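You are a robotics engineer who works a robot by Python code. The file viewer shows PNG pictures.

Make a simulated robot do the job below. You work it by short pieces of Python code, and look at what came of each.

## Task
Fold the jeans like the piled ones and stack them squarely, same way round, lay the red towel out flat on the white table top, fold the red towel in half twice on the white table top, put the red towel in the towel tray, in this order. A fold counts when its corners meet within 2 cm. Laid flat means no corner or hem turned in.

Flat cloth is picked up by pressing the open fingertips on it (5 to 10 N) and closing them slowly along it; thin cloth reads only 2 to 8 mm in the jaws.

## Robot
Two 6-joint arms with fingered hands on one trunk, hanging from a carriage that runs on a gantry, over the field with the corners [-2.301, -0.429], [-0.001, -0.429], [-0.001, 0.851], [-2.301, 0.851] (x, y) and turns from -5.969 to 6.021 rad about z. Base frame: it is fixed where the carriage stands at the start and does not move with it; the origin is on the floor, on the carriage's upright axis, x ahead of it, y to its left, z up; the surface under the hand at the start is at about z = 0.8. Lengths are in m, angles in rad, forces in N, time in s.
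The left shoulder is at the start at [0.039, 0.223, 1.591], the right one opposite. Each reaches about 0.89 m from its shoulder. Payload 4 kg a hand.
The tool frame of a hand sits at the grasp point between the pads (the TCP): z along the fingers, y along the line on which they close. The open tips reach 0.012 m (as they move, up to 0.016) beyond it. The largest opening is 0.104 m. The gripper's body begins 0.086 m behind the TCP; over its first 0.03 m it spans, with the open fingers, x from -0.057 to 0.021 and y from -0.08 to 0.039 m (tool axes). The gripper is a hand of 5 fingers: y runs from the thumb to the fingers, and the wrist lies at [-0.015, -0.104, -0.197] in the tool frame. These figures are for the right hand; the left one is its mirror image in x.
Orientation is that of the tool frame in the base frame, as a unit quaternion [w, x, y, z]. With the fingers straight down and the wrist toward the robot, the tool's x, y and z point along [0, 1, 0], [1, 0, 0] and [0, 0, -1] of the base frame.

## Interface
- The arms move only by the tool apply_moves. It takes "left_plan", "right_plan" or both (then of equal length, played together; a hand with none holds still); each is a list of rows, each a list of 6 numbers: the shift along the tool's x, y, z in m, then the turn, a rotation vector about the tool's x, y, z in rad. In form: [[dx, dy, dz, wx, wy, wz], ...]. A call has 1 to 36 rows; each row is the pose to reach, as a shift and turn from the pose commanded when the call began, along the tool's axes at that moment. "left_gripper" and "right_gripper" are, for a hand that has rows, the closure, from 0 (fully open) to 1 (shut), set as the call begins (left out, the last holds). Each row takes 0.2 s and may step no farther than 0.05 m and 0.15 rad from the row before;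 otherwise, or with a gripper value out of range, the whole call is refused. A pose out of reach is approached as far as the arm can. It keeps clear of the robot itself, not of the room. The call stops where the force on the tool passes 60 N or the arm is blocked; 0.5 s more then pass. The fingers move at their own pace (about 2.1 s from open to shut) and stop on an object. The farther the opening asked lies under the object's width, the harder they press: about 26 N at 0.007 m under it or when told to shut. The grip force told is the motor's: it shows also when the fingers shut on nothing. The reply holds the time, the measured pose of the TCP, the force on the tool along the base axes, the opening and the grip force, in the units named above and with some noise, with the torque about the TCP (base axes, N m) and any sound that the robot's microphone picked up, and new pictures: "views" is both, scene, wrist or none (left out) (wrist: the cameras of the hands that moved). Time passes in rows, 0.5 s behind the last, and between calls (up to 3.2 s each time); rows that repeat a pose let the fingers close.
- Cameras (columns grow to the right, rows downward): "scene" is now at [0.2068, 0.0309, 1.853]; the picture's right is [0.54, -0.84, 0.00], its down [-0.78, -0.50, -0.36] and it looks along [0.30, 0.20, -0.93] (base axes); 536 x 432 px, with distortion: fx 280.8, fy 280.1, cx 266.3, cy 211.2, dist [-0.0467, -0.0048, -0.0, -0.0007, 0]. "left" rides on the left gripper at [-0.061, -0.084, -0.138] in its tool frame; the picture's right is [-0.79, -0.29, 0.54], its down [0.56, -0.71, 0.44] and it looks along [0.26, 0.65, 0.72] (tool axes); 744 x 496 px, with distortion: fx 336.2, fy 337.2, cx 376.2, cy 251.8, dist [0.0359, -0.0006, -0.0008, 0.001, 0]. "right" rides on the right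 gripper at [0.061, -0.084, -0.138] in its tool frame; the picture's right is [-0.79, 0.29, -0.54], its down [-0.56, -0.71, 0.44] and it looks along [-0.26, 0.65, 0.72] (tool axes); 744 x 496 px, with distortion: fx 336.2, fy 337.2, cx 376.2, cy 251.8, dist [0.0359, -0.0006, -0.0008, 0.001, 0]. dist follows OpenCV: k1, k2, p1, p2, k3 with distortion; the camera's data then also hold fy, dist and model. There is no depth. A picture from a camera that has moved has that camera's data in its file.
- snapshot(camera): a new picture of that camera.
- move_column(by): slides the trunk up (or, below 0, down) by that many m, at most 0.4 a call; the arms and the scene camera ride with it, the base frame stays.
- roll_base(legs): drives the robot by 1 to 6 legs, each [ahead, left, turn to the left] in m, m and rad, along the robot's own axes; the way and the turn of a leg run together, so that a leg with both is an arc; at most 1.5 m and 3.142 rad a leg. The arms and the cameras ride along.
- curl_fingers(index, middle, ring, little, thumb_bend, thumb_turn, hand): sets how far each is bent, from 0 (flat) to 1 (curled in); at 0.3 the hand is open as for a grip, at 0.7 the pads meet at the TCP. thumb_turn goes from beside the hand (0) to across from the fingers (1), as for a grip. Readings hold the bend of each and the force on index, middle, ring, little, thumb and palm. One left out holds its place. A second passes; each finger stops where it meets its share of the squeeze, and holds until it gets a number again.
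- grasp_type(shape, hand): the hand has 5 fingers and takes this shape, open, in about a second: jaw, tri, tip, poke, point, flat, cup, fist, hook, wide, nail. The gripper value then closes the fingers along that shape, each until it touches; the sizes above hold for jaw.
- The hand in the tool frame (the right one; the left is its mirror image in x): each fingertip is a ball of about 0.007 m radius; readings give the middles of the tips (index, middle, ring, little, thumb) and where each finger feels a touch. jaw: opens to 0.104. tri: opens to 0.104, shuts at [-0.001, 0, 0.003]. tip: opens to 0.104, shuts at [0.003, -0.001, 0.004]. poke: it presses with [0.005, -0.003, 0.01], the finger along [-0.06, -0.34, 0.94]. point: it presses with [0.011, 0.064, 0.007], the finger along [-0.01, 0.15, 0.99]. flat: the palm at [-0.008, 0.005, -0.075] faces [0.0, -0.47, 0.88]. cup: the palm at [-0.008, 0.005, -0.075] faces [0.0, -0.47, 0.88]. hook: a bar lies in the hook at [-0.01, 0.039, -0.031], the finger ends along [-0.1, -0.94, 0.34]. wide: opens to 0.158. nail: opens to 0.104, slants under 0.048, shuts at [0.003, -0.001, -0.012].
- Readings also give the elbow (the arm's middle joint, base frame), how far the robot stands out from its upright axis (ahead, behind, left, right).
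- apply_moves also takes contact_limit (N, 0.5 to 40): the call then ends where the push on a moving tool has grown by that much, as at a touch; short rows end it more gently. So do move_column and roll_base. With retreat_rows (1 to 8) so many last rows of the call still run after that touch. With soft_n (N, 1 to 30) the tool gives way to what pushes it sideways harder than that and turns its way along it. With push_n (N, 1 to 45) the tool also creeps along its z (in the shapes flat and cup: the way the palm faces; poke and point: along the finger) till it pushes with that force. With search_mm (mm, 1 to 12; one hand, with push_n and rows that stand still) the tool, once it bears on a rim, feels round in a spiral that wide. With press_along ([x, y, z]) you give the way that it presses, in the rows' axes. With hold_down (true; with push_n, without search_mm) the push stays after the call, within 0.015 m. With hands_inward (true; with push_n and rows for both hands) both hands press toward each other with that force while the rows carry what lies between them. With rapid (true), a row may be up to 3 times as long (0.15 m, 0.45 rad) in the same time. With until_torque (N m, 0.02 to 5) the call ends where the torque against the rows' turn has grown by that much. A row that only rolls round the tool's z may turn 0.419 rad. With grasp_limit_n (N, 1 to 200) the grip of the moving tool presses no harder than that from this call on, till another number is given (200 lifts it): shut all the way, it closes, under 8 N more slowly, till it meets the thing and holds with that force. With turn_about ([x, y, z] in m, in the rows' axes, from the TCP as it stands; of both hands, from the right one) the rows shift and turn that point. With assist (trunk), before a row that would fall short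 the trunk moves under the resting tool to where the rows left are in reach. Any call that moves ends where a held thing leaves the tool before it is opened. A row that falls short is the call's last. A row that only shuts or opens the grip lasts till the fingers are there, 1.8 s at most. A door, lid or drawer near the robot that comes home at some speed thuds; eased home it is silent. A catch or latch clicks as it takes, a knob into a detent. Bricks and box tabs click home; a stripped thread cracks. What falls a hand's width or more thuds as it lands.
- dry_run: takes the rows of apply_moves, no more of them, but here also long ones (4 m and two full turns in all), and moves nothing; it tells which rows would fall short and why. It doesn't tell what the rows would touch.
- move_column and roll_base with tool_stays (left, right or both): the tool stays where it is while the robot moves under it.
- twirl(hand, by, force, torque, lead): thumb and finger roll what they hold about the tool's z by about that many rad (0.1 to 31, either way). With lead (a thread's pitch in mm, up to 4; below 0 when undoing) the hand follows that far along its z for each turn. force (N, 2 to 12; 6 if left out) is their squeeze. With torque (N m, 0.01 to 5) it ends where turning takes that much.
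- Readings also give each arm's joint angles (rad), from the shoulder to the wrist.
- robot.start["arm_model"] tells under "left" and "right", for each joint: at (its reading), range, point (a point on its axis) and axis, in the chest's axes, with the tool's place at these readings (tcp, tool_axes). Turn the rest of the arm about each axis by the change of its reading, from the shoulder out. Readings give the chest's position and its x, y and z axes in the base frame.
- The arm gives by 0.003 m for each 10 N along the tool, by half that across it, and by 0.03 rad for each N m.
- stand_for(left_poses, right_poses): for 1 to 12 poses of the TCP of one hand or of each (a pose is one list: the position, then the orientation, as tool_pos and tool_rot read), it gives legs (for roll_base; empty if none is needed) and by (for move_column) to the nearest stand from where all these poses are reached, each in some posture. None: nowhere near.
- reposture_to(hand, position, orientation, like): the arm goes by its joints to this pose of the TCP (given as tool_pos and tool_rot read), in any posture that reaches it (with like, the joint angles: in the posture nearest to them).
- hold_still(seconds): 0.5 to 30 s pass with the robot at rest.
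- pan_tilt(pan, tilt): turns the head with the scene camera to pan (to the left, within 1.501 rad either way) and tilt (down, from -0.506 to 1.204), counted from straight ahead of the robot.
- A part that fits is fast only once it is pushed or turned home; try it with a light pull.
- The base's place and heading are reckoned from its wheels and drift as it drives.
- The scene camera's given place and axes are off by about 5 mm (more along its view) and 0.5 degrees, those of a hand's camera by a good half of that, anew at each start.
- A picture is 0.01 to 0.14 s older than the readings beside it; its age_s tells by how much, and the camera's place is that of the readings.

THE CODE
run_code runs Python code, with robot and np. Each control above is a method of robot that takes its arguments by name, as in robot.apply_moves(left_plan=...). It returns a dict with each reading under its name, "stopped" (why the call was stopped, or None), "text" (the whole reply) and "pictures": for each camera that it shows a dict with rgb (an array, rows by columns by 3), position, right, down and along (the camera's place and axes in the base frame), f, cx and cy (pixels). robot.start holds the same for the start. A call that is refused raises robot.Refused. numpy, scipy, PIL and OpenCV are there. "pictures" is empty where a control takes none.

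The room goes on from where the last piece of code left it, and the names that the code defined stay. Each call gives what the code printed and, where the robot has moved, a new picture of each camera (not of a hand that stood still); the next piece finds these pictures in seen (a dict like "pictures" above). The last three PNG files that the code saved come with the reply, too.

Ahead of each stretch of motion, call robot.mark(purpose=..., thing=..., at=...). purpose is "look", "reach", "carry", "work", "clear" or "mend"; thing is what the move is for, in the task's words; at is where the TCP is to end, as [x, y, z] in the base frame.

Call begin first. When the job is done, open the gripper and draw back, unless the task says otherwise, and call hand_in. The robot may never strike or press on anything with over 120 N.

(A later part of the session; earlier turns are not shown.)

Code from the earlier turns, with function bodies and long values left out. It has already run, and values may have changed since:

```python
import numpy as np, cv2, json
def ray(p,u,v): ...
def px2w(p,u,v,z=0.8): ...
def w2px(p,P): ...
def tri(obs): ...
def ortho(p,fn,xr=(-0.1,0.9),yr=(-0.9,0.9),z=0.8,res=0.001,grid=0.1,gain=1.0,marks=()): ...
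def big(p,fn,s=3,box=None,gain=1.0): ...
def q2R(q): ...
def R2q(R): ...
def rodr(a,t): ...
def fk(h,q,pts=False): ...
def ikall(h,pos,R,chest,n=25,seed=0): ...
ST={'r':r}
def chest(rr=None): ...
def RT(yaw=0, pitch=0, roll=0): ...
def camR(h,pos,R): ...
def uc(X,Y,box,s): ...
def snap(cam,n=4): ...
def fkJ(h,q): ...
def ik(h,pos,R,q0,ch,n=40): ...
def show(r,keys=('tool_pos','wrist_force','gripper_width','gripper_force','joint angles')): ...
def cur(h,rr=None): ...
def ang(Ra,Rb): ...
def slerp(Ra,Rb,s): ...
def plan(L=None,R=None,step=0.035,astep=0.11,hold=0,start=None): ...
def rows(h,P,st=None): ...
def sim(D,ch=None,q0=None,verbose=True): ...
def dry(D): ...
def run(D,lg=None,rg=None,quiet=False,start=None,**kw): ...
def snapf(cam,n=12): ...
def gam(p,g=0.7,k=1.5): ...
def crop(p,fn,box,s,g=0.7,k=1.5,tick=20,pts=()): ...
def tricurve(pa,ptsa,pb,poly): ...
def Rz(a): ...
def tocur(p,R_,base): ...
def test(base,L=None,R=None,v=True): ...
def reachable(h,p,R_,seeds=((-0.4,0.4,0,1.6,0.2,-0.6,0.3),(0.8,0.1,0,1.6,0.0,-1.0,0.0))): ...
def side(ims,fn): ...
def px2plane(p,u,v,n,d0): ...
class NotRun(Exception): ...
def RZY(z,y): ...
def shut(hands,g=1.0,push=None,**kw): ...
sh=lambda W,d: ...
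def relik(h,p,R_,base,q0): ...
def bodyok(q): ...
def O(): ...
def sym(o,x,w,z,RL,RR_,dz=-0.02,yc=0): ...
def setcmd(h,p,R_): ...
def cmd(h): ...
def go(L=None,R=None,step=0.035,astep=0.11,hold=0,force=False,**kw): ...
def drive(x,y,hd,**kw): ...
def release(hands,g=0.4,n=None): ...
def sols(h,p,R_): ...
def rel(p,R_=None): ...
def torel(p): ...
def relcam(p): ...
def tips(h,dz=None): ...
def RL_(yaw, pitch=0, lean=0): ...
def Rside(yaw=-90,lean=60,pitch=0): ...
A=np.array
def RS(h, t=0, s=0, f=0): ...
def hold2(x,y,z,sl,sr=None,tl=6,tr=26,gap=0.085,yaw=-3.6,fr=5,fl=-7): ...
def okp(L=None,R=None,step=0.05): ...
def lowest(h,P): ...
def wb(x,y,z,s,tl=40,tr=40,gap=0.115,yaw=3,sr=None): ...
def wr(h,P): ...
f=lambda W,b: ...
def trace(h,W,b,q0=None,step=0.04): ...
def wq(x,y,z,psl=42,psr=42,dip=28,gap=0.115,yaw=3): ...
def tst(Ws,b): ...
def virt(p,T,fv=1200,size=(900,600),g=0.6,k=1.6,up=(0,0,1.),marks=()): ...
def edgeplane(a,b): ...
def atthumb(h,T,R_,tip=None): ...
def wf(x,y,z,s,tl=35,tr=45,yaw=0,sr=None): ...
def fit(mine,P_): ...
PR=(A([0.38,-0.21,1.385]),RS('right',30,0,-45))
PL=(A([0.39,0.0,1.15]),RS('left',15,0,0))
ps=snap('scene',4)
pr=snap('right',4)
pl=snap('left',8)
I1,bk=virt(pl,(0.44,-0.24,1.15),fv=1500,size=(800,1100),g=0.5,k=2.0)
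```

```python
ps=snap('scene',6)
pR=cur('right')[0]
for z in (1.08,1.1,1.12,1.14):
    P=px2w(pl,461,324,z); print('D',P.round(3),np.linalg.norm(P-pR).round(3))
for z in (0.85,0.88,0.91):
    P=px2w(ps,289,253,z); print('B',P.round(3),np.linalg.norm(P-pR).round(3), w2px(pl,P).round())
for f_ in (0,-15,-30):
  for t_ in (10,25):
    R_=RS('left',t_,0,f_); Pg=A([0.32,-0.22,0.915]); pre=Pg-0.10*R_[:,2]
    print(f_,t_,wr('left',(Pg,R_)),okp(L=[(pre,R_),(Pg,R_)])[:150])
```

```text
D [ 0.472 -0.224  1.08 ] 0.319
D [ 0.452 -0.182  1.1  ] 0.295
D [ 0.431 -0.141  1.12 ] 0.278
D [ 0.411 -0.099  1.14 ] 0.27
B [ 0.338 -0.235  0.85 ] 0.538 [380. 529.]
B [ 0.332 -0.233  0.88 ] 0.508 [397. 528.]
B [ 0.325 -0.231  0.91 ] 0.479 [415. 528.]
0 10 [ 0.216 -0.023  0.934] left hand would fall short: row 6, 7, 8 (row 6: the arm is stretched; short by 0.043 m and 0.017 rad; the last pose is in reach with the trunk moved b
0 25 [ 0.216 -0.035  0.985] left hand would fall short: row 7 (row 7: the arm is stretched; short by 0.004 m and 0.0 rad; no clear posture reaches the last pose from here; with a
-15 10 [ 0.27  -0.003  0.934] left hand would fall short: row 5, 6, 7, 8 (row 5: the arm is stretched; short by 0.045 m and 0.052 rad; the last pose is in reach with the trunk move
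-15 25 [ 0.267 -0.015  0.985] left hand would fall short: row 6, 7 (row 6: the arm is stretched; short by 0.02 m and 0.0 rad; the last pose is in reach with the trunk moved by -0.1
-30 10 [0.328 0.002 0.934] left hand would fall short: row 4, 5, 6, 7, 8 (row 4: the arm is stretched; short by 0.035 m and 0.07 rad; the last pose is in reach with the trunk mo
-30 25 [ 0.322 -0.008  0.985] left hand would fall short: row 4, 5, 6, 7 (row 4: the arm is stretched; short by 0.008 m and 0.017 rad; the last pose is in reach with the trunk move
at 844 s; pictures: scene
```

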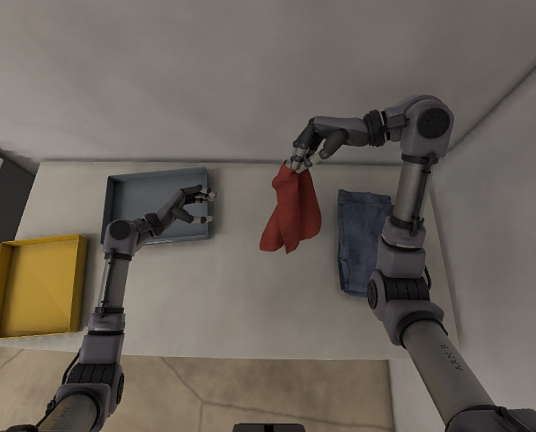

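```python
for PRp,t_,f_ in [((0.37,-0.18,1.47),5,-35),((0.37,-0.17,1.47),10,-40),((0.37,-0.16,1.45),10,-45),((0.37,-0.18,1.5),0,-35)]:
    P=(A(PRp),RS('right',t_,0,f_)); print(PRp,t_,f_,wr('right',P),okp(R=[P])[:150])
for y_ in (-0.2,-0.18):
 for f_ in (0,-20):
  for t_ in (10,25):
    R_=RS('left',t_,0,f_); Pg=A([0.32,y_,1.0]); pre=Pg-0.10*R_[:,2]
    print(y_,f_,t_,wr('left',(Pg,R_)),okp(L=[(pre,R_),(Pg,R_)])[:150])
```

```text
(0.37, -0.18, 1.47) 5 -35 [ 0.398 -0.401  1.472] every row is in reach
(0.37, -0.17, 1.47) 10 -40 [ 0.417 -0.387  1.489] every row is in reach
(0.37, -0.16, 1.45) 10 -45 [ 0.435 -0.373  1.469] every row is in reach
(0.37, -0.18, 1.5) 0 -35 [ 0.398 -0.401  1.485] every row is in reach
-0.2 0 10 [ 0.216 -0.003  1.019] every row is in reach
-0.2 0 25 [ 0.216 -0.015  1.07 ] left hand would fall short: row 6 (row 6: the arm would meet the robot's body; short by 0.014 m and 0.0 rad; another posture of the arm reaches the la
-0.2 -20 10 [0.29  0.02  1.019] left hand would fall short: row 4 (row 4: the arm is stretched; short by 0.006 m and 0.017 rad; another posture of the arm reaches the last pose; with
-0.2 -20 25 [0.286 0.009 1.07 ] every row is in reach
-0.18 0 10 [0.216 0.017 1.019] every row is in reach
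-0.18 0 25 [0.216 0.005 1.07 ] every row is in reach
-0.18 -20 10 [0.29  0.04  1.019] left hand would fall short: row 4 (row 4: the arm is stretched; short by 0.008 m and 0.017 rad; another posture of the arm reaches the last pose; with
-0.18 -20 25 [0.286 0.029 1.07 ] every row is in reach
at 844 s; pictures: scene
```

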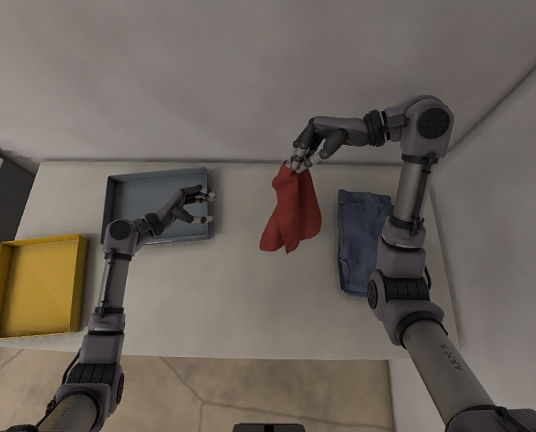

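```python
robot.mark(purpose='reach',thing='red towel',at=[0.32,-0.18,1.0])
PR=(A([0.37,-0.165,1.48]),RS('right',5,0,-40)); PL=(A([0.34,-0.02,1.02]),RS('left',22,0,-5))
r=go(L=[PL],R=[PR],step=0.015,astep=0.06,hold=3)
ps=snap('scene',2); pl=snap('left',2)
crop(ps,'c1.png',(200,100,340,260),7,tick=10); I1,bk=virt(pl,(0.34,-0.18,1.04),fv=700,size=(800,900)); I1.save('v1.png')
```

```text
t 846.3 stopped None base [-0.105, -0.1575, 0.008] chest z 1.5868
  left [[0.3406, -0.0202, 1.019], [0.4, -0.2, 0.1], 0.0519, 0.1, [0.054, 0.204, 0.0, 1.234, 1.593, -1.004, -0.379]]
  right [[0.3698, -0.1625, 1.4795], [0.2, -0.5, -1.4], 0.0001, 26.2, [0.557, 0.019, 0.0, 1.871, 1.578, -1.655, 0.799]]
  > left joints allow a turn about the tool's z of: [0.524, -2.443]
  > right joints allow a turn about the tool's z of: [0.524, -1.745]
at 846 s; pictures: scene, right, left, c1.png, v1.png
```

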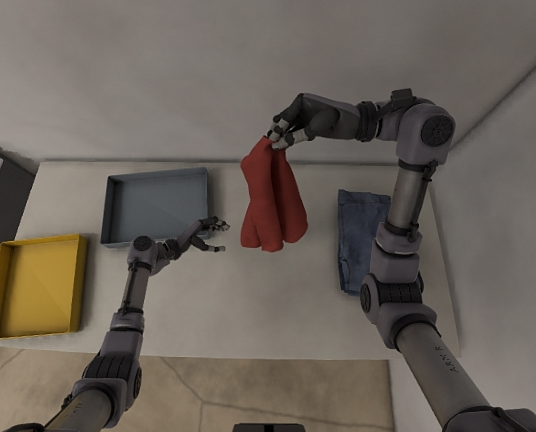

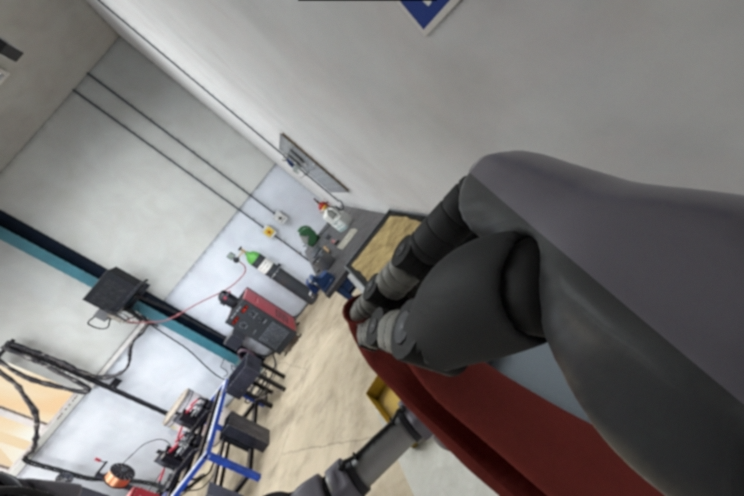

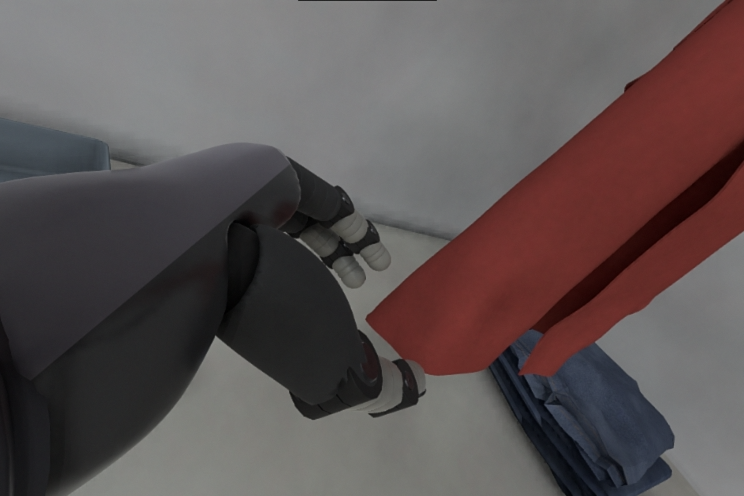

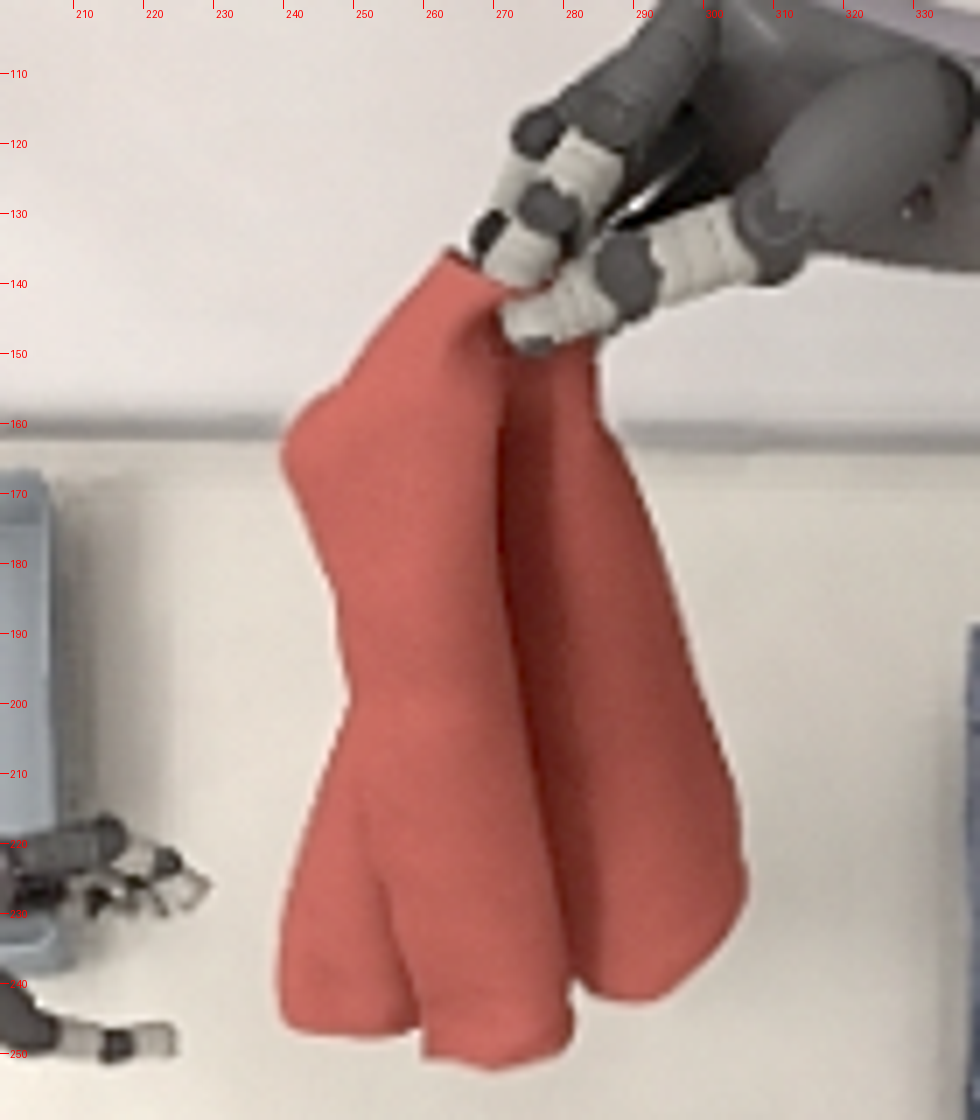

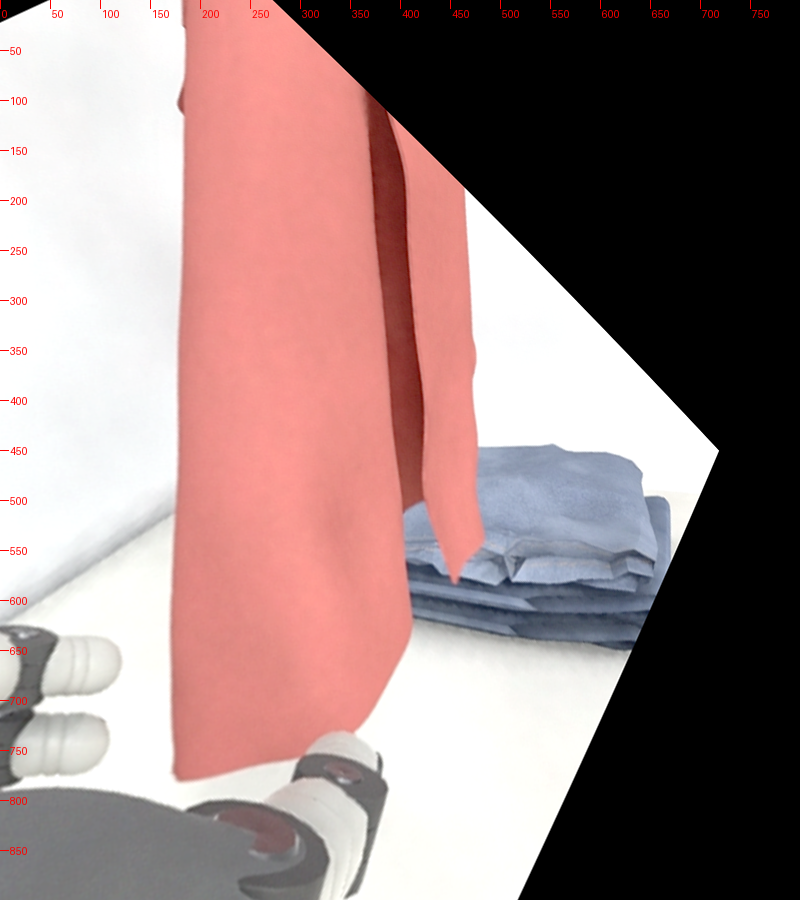

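```python
def redmask(p):
    im=p['rgb'].astype(float); return (im[...,0]>1.6*im[...,1])&(im[...,0]>25)
for i in range(6):
    q=snap('left',1); m=redmask(q); sub=m[345:395,505:560]; vv,uu=np.nonzero(sub); k=np.argmax(vv-uu*0.8); print(uu[k]+505,vv[k]+345,end=' | ')
ps=snap('scene',3); pl=snap('left',3)
crop(ps,'c1.png',(230,190,310,260),12,tick=5); crop(pl,'l.png',(440,200,700,420),4,g=0.55,k=1.8,tick=20)
```

```text
522 375 | 522 375 | 505 362 | 505 362 | 505 362 | 505 363 |
at 850 s; pictures: c1.png, l.png
```

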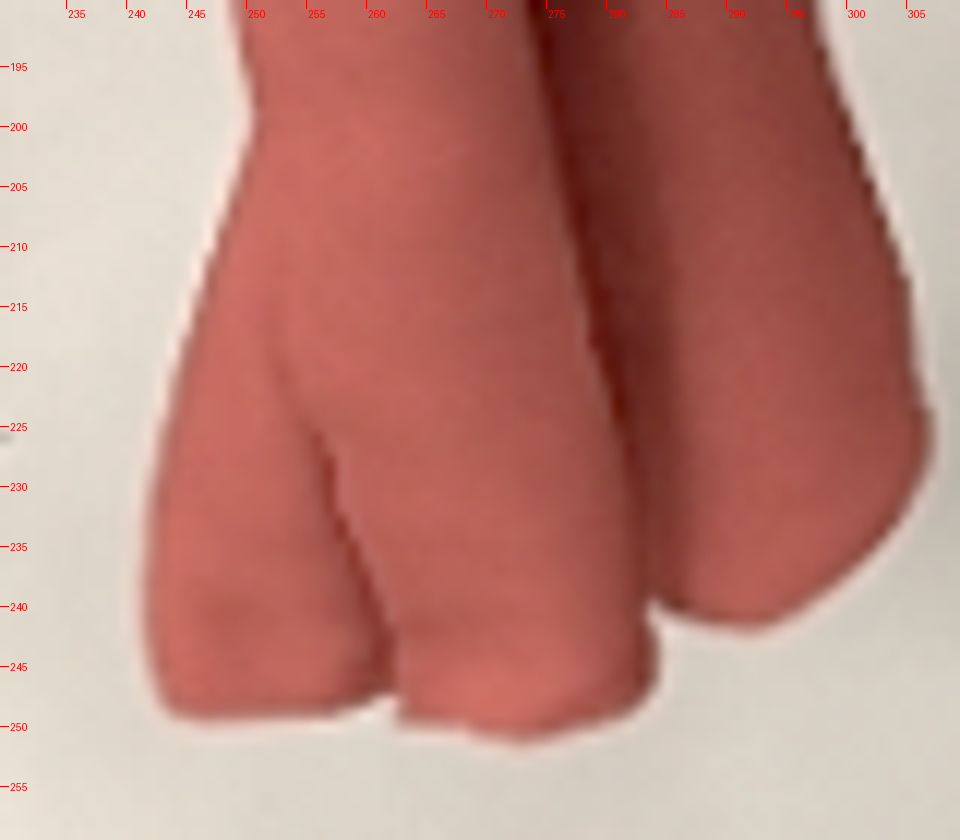

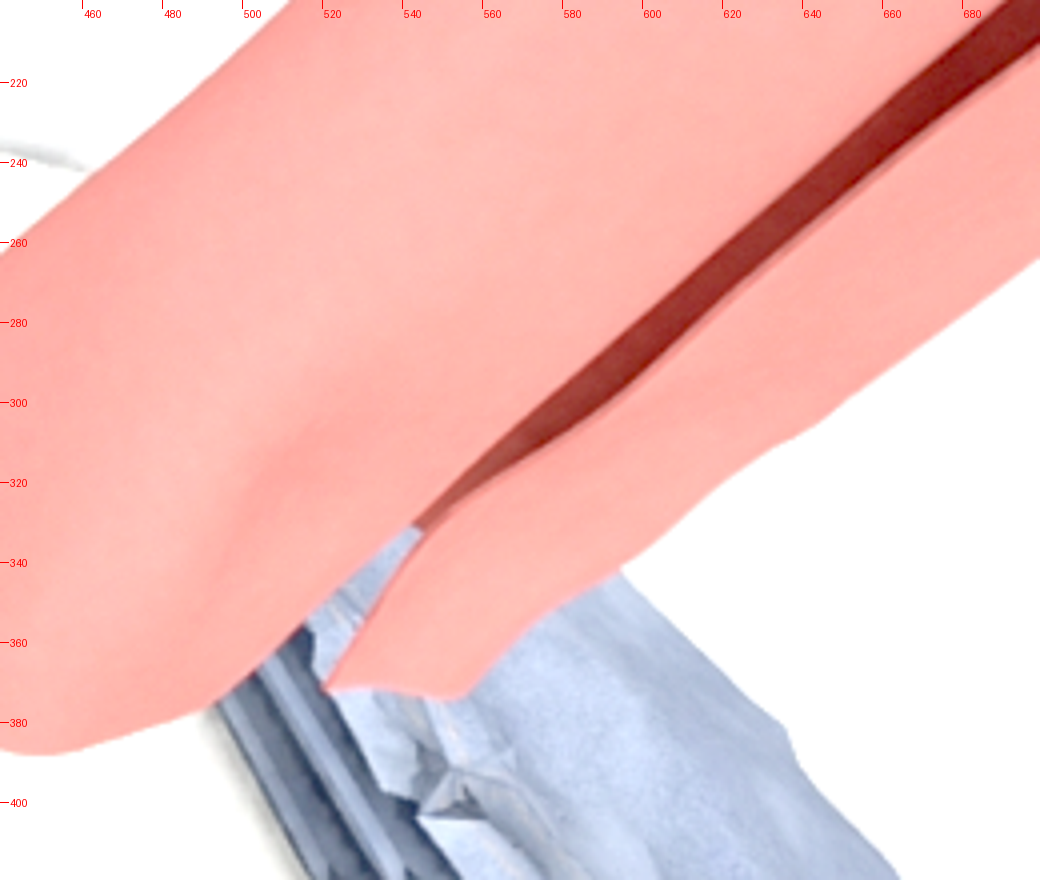

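```python
print('B',tri([(ps,262.5,249.7),(pl,520,372)]))
print('bottom front',tri([(ps,273,251.3),(pl,555,374)]))
for (u,v) in [(261.5,240),(258.5,233),(256.5,227)]:
    # along the hem: pick best-matching left pixel
    best=min([(tri([(ps,u,v),(pl,a,b)])[1][0],a,b) for a,b in zip(np.interp(np.arange(0,5,0.05),range(6),[520,546,590,620,660,700]),np.interp(np.arange(0,5,0.05),range(6),[372,332,301,273,239,211]))])
    print('hem',tri([(ps,u,v),(pl,best[1],best[2])]),best)
print('lobe',tri([(ps,257,249),(pl,497,372)]),tri([(ps,244,249),(pl,450,388)]))
print(cur('left')[0])
```

```text
B (array([ 0.312, -0.142,  1.004]), [0.0019609403955232634, 0.0019609403955233957])
bottom front (array([ 0.305, -0.174,  1.01 ]), [0.0025266301673342044, 0.0025266301673342235])
hem (array([ 0.322, -0.14 ,  1.085]), [9.452086493034415e-05, 9.452086493040918e-05]) (9.452086493034415e-05, np.float64(609.5), np.float64(282.8))
hem (array([ 0.325, -0.133,  1.138]), [0.001478392089085889, 0.0014783920890859789]) (0.001478392089085889, np.float64(698.0), np.float64(212.4))
hem (array([ 0.333, -0.13 ,  1.14 ]), [0.009802772665920065, 0.009802772665920039]) (0.009802772665920065, np.float64(698.0), np.float64(212.4))
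lobe (array([ 0.316, -0.125,  0.999]), [0.0014933774995756221, 0.0014933774995757295]) (array([ 0.316, -0.084,  0.989]), [0.0032489897291536627, 0.0032489897291537455])
[ 0.341 -0.02   1.019]
at 850 s; pictures: none, as the robot has not moved
```

```python
PR=(A([0.37,-0.17,1.485]),RS('right',5,0,-22)); PL=(A([0.30,-0.035,1.05]),RS('left',15,0,0))
print(okp(L=[PL],R=[PR]))
r=go(L=[PL],R=[PR],step=0.012,astep=0.04,hold=4)
r=robot.hold_still(seconds=1.0); ST['r']=r
ps=snap('scene',3); pl=snap('left',3)
crop(ps,'c1.png',(215,190,315,265),10,tick=5); crop(pl,'l.png',(300,150,640,420),3.2,g=0.55,k=1.8,tick=20)
```

```text
every row is in reach
t 853.0 stopped None base [-0.105, -0.1575, 0.008] chest z 1.5868
  left [[0.3001, -0.0354, 1.0482], [0.3, 0.3, -0.5], 0.0519, 0.0, [-0.134, 0.209, 0.0, 1.461, 1.703, -0.915, -0.307]]
  right [[0.3699, -0.1684, 1.4851], [0.3, -0.4, -1.3], 0.0001, 26.3, [0.403, -0.005, 0.0, 2.149, 1.304, -1.491, 0.948]]
  > left joints allow a turn about the tool's z of: [0.873, -2.269]
  > right joints allow a turn about the tool's z of: [0.698, -2.094]
at 854 s; pictures: scene, right, left, c1.png, l.png
```

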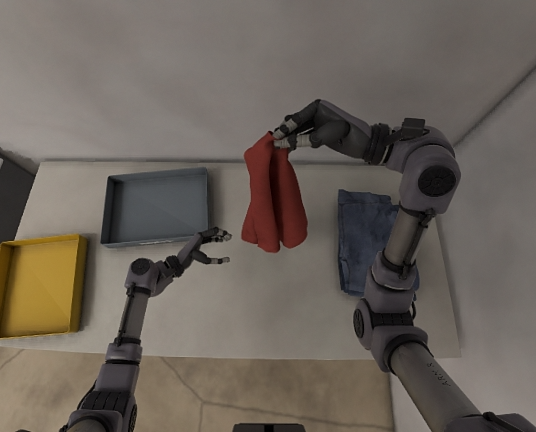

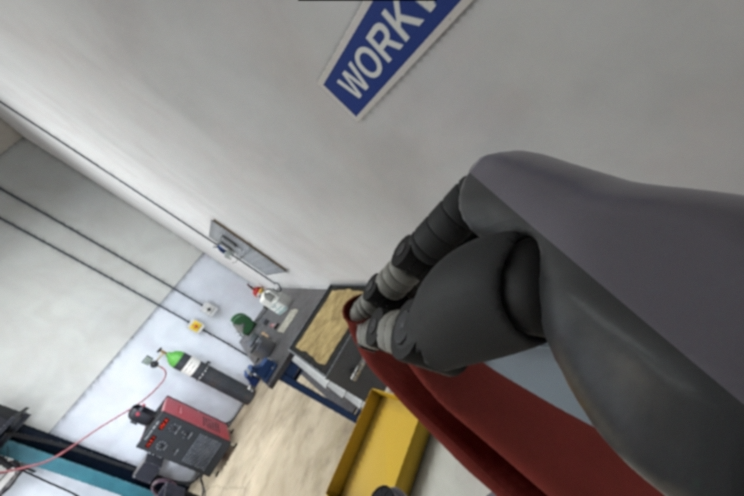

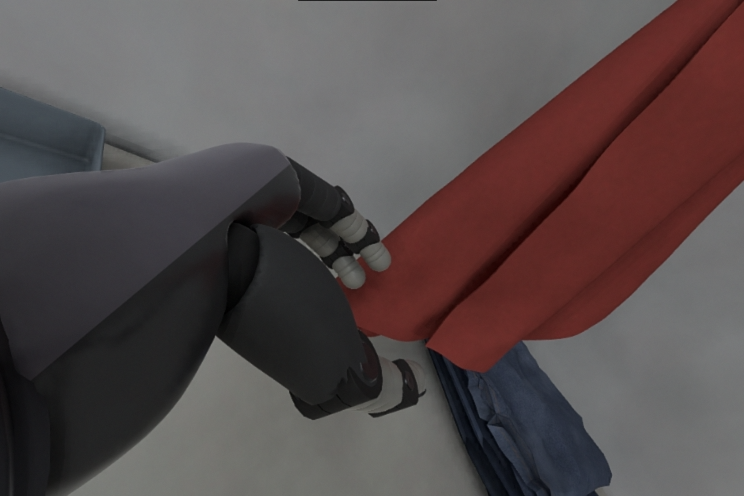

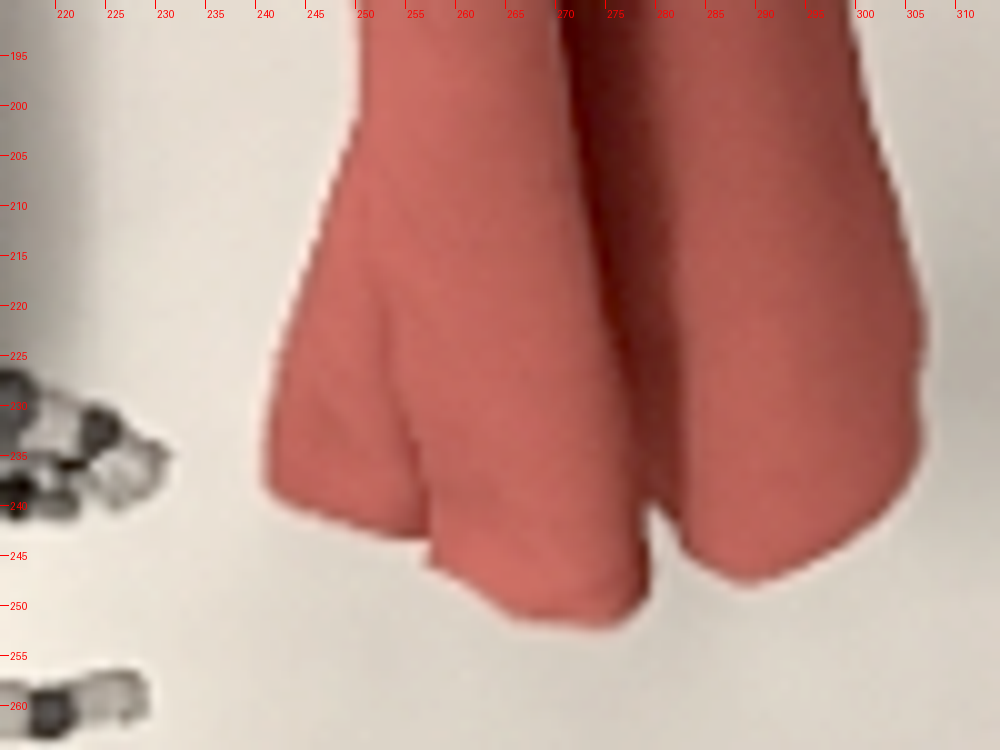

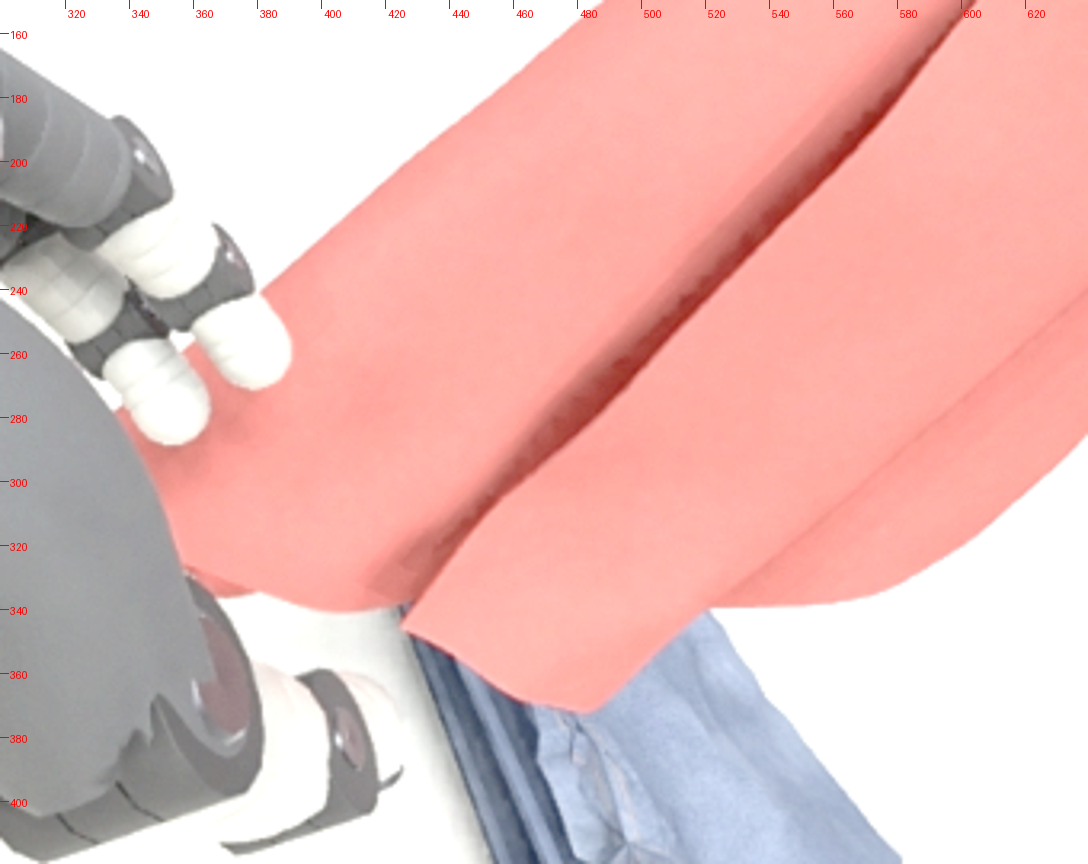

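```python
print('B',tri([(ps,257,246),(pl,425,346)]))
print('bottom',tri([(ps,266,251),(pl,462,368)]),tri([(ps,274,252.3),(pl,484,372)]))
us=[425,436,457,485,520,575,604]; vs=[346,329,304,281,242,188,150]
for (u,v) in [(257,239),(255.5,234),(253.3,226)]:
    tt=np.arange(0,6,0.03)
    best=min([(tri([(ps,u,v),(pl,a,b)])[1][0],a,b) for a,b in zip(np.interp(tt,range(7),us),np.interp(tt,range(7),vs))])
    print('hem',tri([(ps,u,v),(pl,best[1],best[2])])[0],np.round(best,3))
# lobe bottom edge
us=[358,382,405,425]; vs=[326,335,341,339]
for (u,v) in [(242,239),(248,241.3),(255,243.3)]:
    tt=np.arange(0,3,0.03)
    best=min([(tri([(ps,u,v),(pl,a,b)])[1][0],a,b) for a,b in zip(np.interp(tt,range(4),us),np.interp(tt,range(4),vs))])
    print('lobe',tri([(ps,u,v),(pl,best[1],best[2])])[0],np.round(best,3))
print(pl['position'])
```

```text
B (array([ 0.323, -0.126,  1.009]), [0.0014615973348843596, 0.0014615973348843768])
bottom (array([ 0.305, -0.153,  1.014]), [0.0024185731015383314, 0.0024185731015383305]) (array([ 0.301, -0.177,  1.017]), [0.0018561935601648684, 0.0018561935601649178])
hem [ 0.332 -0.126  1.06 ] [  0.   469.04 294.11]
hem [ 0.335 -0.124  1.101] [  0.   510.2  252.92]
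hem [ 0.34  -0.12   1.156] [  0.   578.77 183.06]
lobe [ 0.347 -0.079  0.992] [  0.004 358.    326.   ]
lobe [ 0.345 -0.096  0.987] [  0.   368.8  330.05]
lobe [ 0.337 -0.118  0.991] [  0.   396.26 338.72]
[0.217 0.081 1.144]
at 854 s; pictures: none, as the robot has not moved
```

```python
Rb=RS('left',15,0,6)
print(okp(L=[(A([0.304,-0.11,1.036]),Rb),(A([0.309,-0.153,1.036]),Rb)]))
r=go(L=[(A([0.304,-0.108,1.036]),Rb)],step=0.02,hold=1)
ps=snap('scene',2); pl=snap('left',2)
crop(ps,'c1.png',(215,200,315,275),10,tick=5); crop(pl,'l.png',(280,170,580,420),3.6,g=0.55,k=1.8,tick=20)
print([t.round(3) for t in tips('left')])
```

```text
every row is in reach
t 855.3 stopped None base [-0.105, -0.1574, 0.008] chest z 1.5868
  left [[0.3043, -0.1082, 1.0359], [-0.4, 0.5, -0.2], 0.0519, 0.1, [-0.169, 0.007, 0.0, 1.473, 1.548, -0.789, -0.333]]
  right [[0.3699, -0.1683, 1.4851], [-0.2, 0.7, -0.2], 0.0001, 26.0, [0.403, -0.005, 0.0, 2.149, 1.304, -1.491, 0.948]]
  > left joints allow a turn about the tool's z of: [0.873, -3.142]
[array([ 0.338, -0.111,  1.043]), array([ 0.337, -0.106,  1.026]), array([ 0.338, -0.097,  1.008]), array([ 0.336, -0.08 ,  0.991]), array([ 0.271, -0.114,  1.035])]
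at 855 s; pictures: scene, left, c1.png, l.png
```

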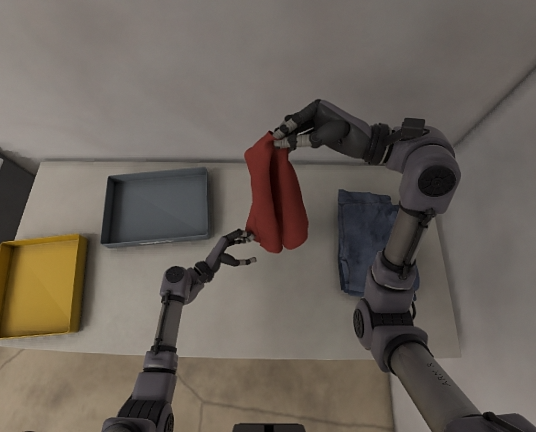

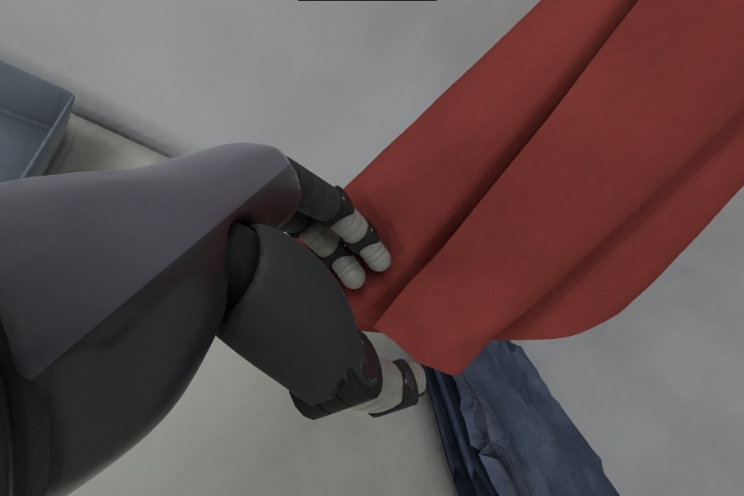

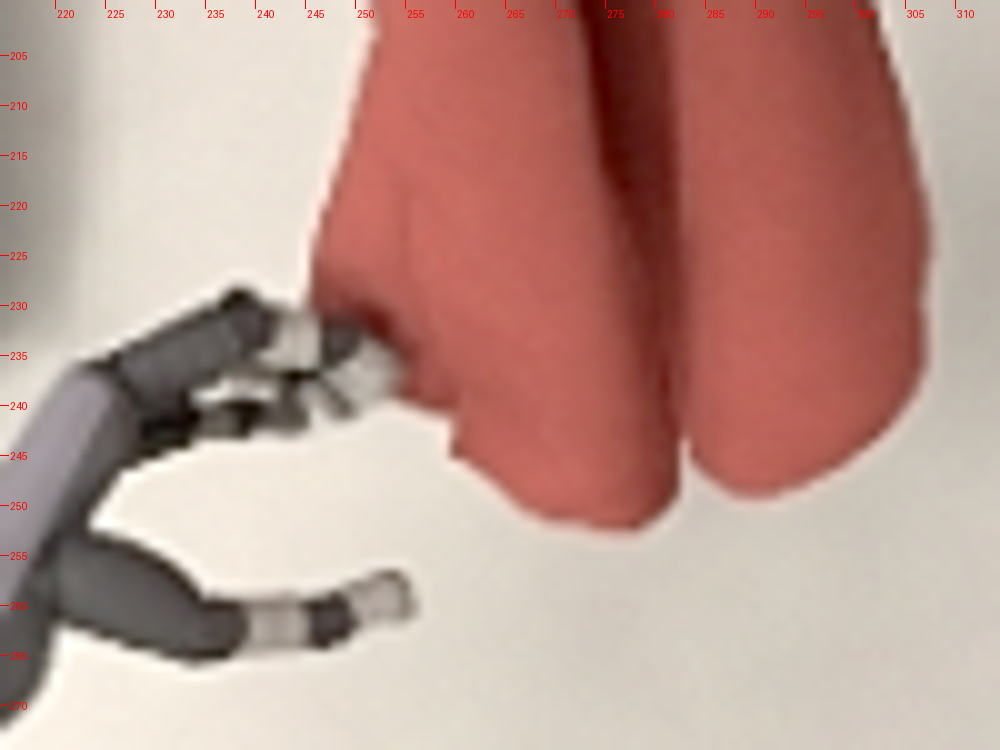

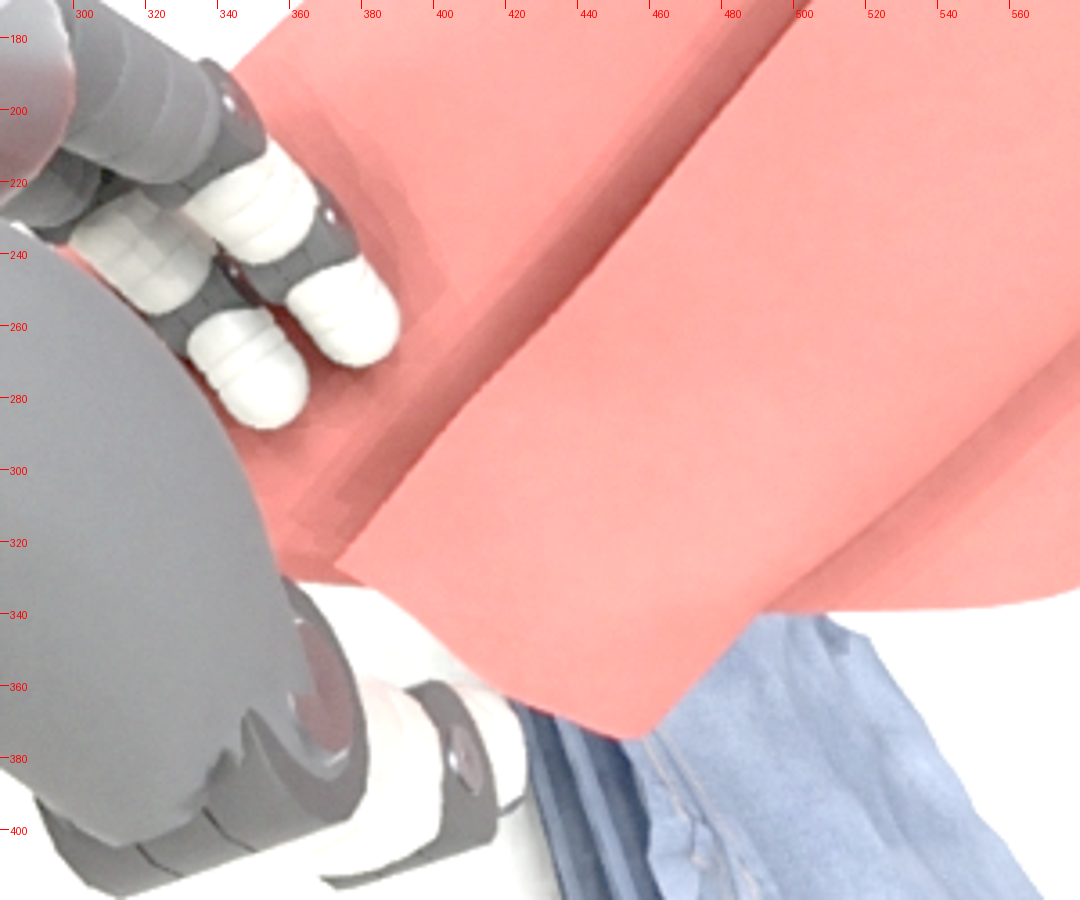

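```python
print('B',tri([(ps,259.5,245),(pl,373,327)]))
r=go(L=[(A([0.320,-0.115,1.036]),Rb),(A([0.322,-0.15,1.036]),Rb)],step=0.012,hold=1)
ps=snap('scene',2); pl=snap('left',2)
crop(ps,'c1.png',(225,200,325,275),10,tick=5); crop(pl,'l.png',(280,170,580,420),3.6,g=0.55,k=1.8,tick=20)
print([t.round(3) for t in tips('left')])
```

```text
B (array([ 0.328, -0.133,  1.004]), [0.0010775107917938098, 0.0010775107917938196])
t 859.0 stopped None base [-0.105, -0.1574, 0.008] chest z 1.5868
  left [[0.3232, -0.1499, 1.036], [-0.3, -0.3, 0.1], 0.0519, 0.0, [-0.117, -0.094, 0.0, 1.421, 1.449, -0.773, -0.333]]
  right [[0.3699, -0.1684, 1.4851], [0.0, -0.3, -0.4], 0.0001, 25.4, [0.403, -0.005, 0.0, 2.149, 1.304, -1.491, 0.948]]
  > left joints allow a turn about the tool's z of: [0.873, -0.349]
[array([ 0.357, -0.152,  1.043]), array([ 0.356, -0.148,  1.026]), array([ 0.357, -0.139,  1.008]), array([ 0.355, -0.122,  0.991]), array([ 0.289, -0.156,  1.035])]
at 859 s; pictures: scene, left, c1.png, l.png
```

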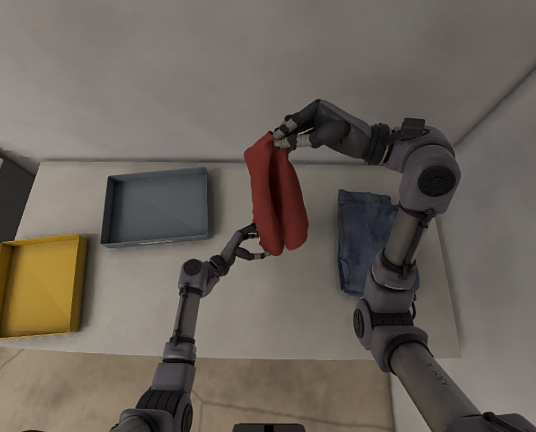

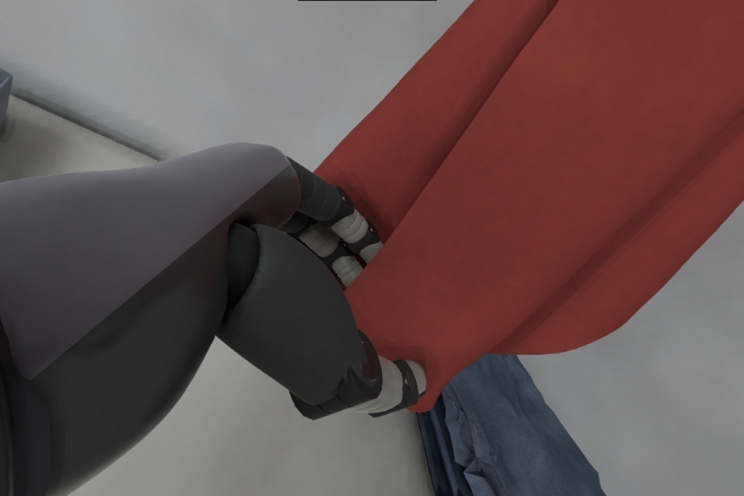

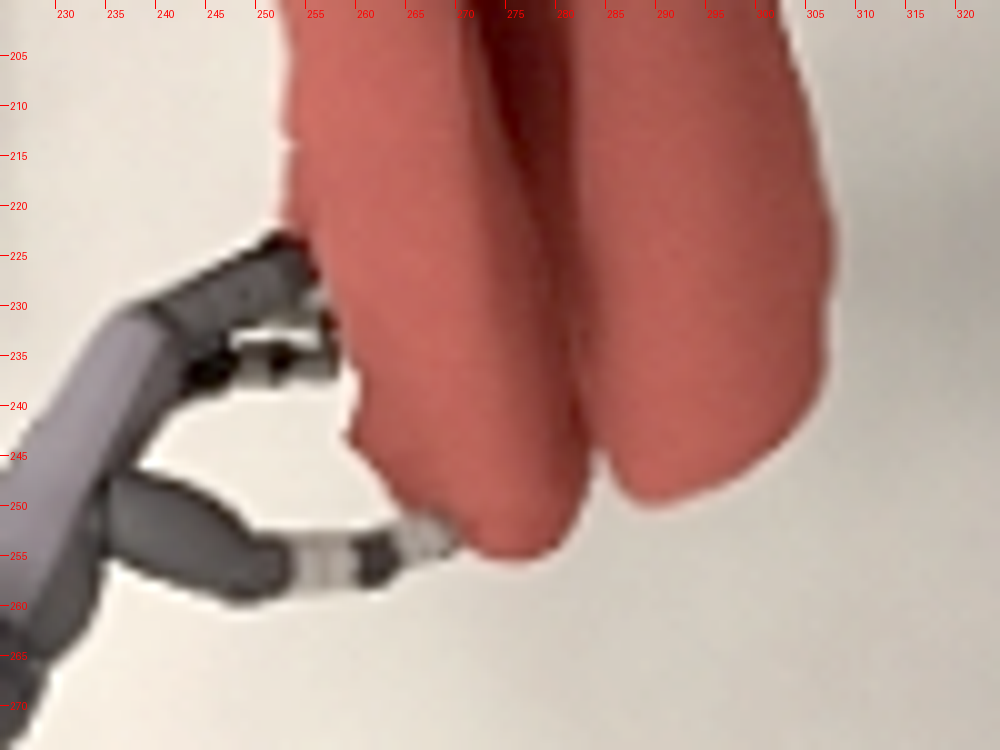

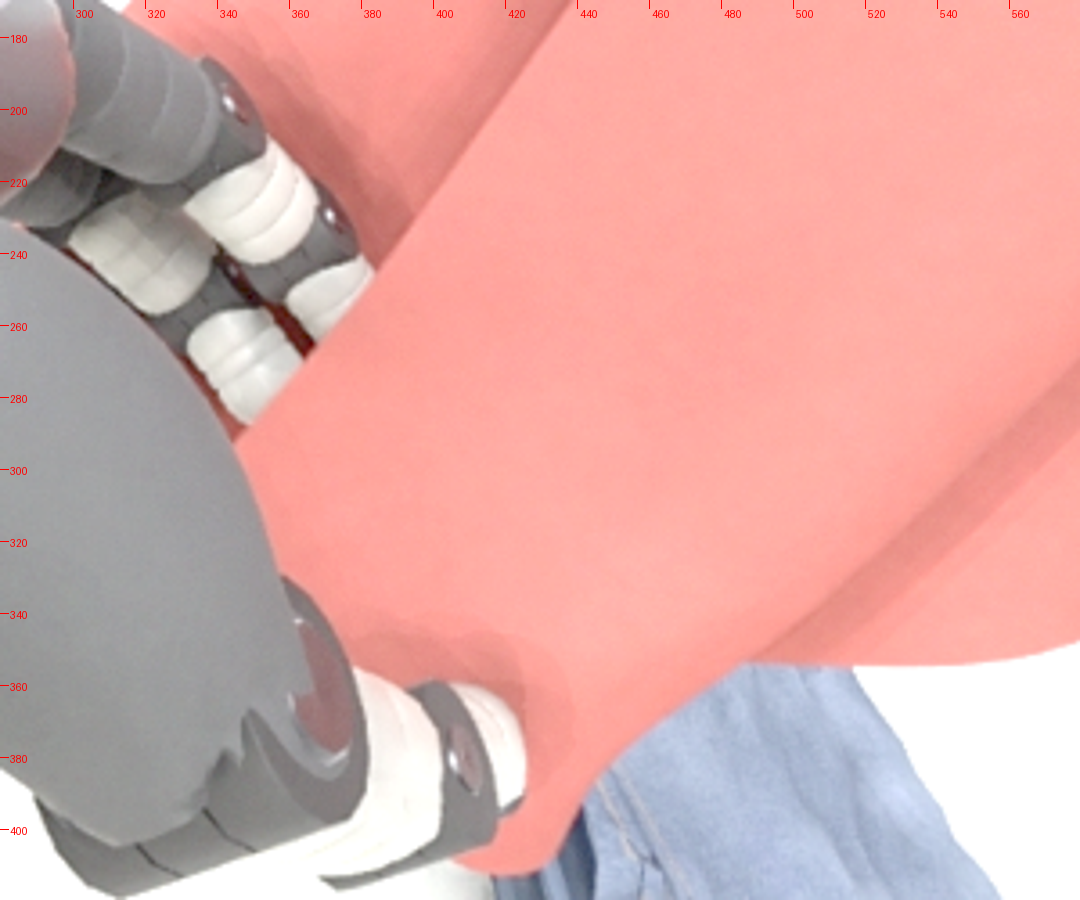

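```python
r=go(L=[(A([0.310,-0.163,1.034]),Rb)],step=0.008,lg=0.6)
r=shut(['left']); show(r)
ps=snap('scene',2); pl=snap('left',2)
crop(ps,'c1.png',(225,200,325,275),10,tick=5); crop(pl,'l.png',(280,170,580,420),3.6,g=0.55,k=1.8,tick=20)
print(r['left_fingertips'])
```

```text
t 861.8 stopped None base [-0.105, -0.1575, 0.008] chest z 1.5868
  left [[0.3103, -0.1621, 1.0317], [-0.6, 0.2, 0.3], 0.0304, 0.0, [-0.145, -0.122, 0.0, 1.435, 1.436, -0.77, -0.354]]
  right [[0.3699, -0.1684, 1.4851], [0.9, -0.2, -0.4], 0.0001, 26.3, [0.403, -0.005, 0.0, 2.149, 1.304, -1.491, 0.948]]
  > left joints allow a turn about the tool's z of: [0.873, -0.175]
t 863.5 stopped None base [-0.105, -0.1575, 0.008] chest z 1.5868
  left [[0.3103, -0.1643, 1.0339], [-0.4, 0.6, -0.1], 0.0002, 13.4, [-0.145, -0.124, 0.0, 1.433, 1.435, -0.77, -0.354]]
  right [[0.3699, -0.1684, 1.4851], [0.3, 0.6, -0.7], 0.0001, 26.1, [0.403, -0.005, 0.0, 2.149, 1.304, -1.491, 0.948]]
  > left joints allow a turn about the tool's z of: [0.873, -0.175]
[[-0.0057, 0.0038, 0.0045], [0.0094, 0.0021, 0.0051], [0.0263, 0.0022, 0.0004], [0.0443, 0.0019, -0.0121], [0.0006, -0.0103, 0.004]]
at 864 s; pictures: scene, left, c1.png, l.png
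```

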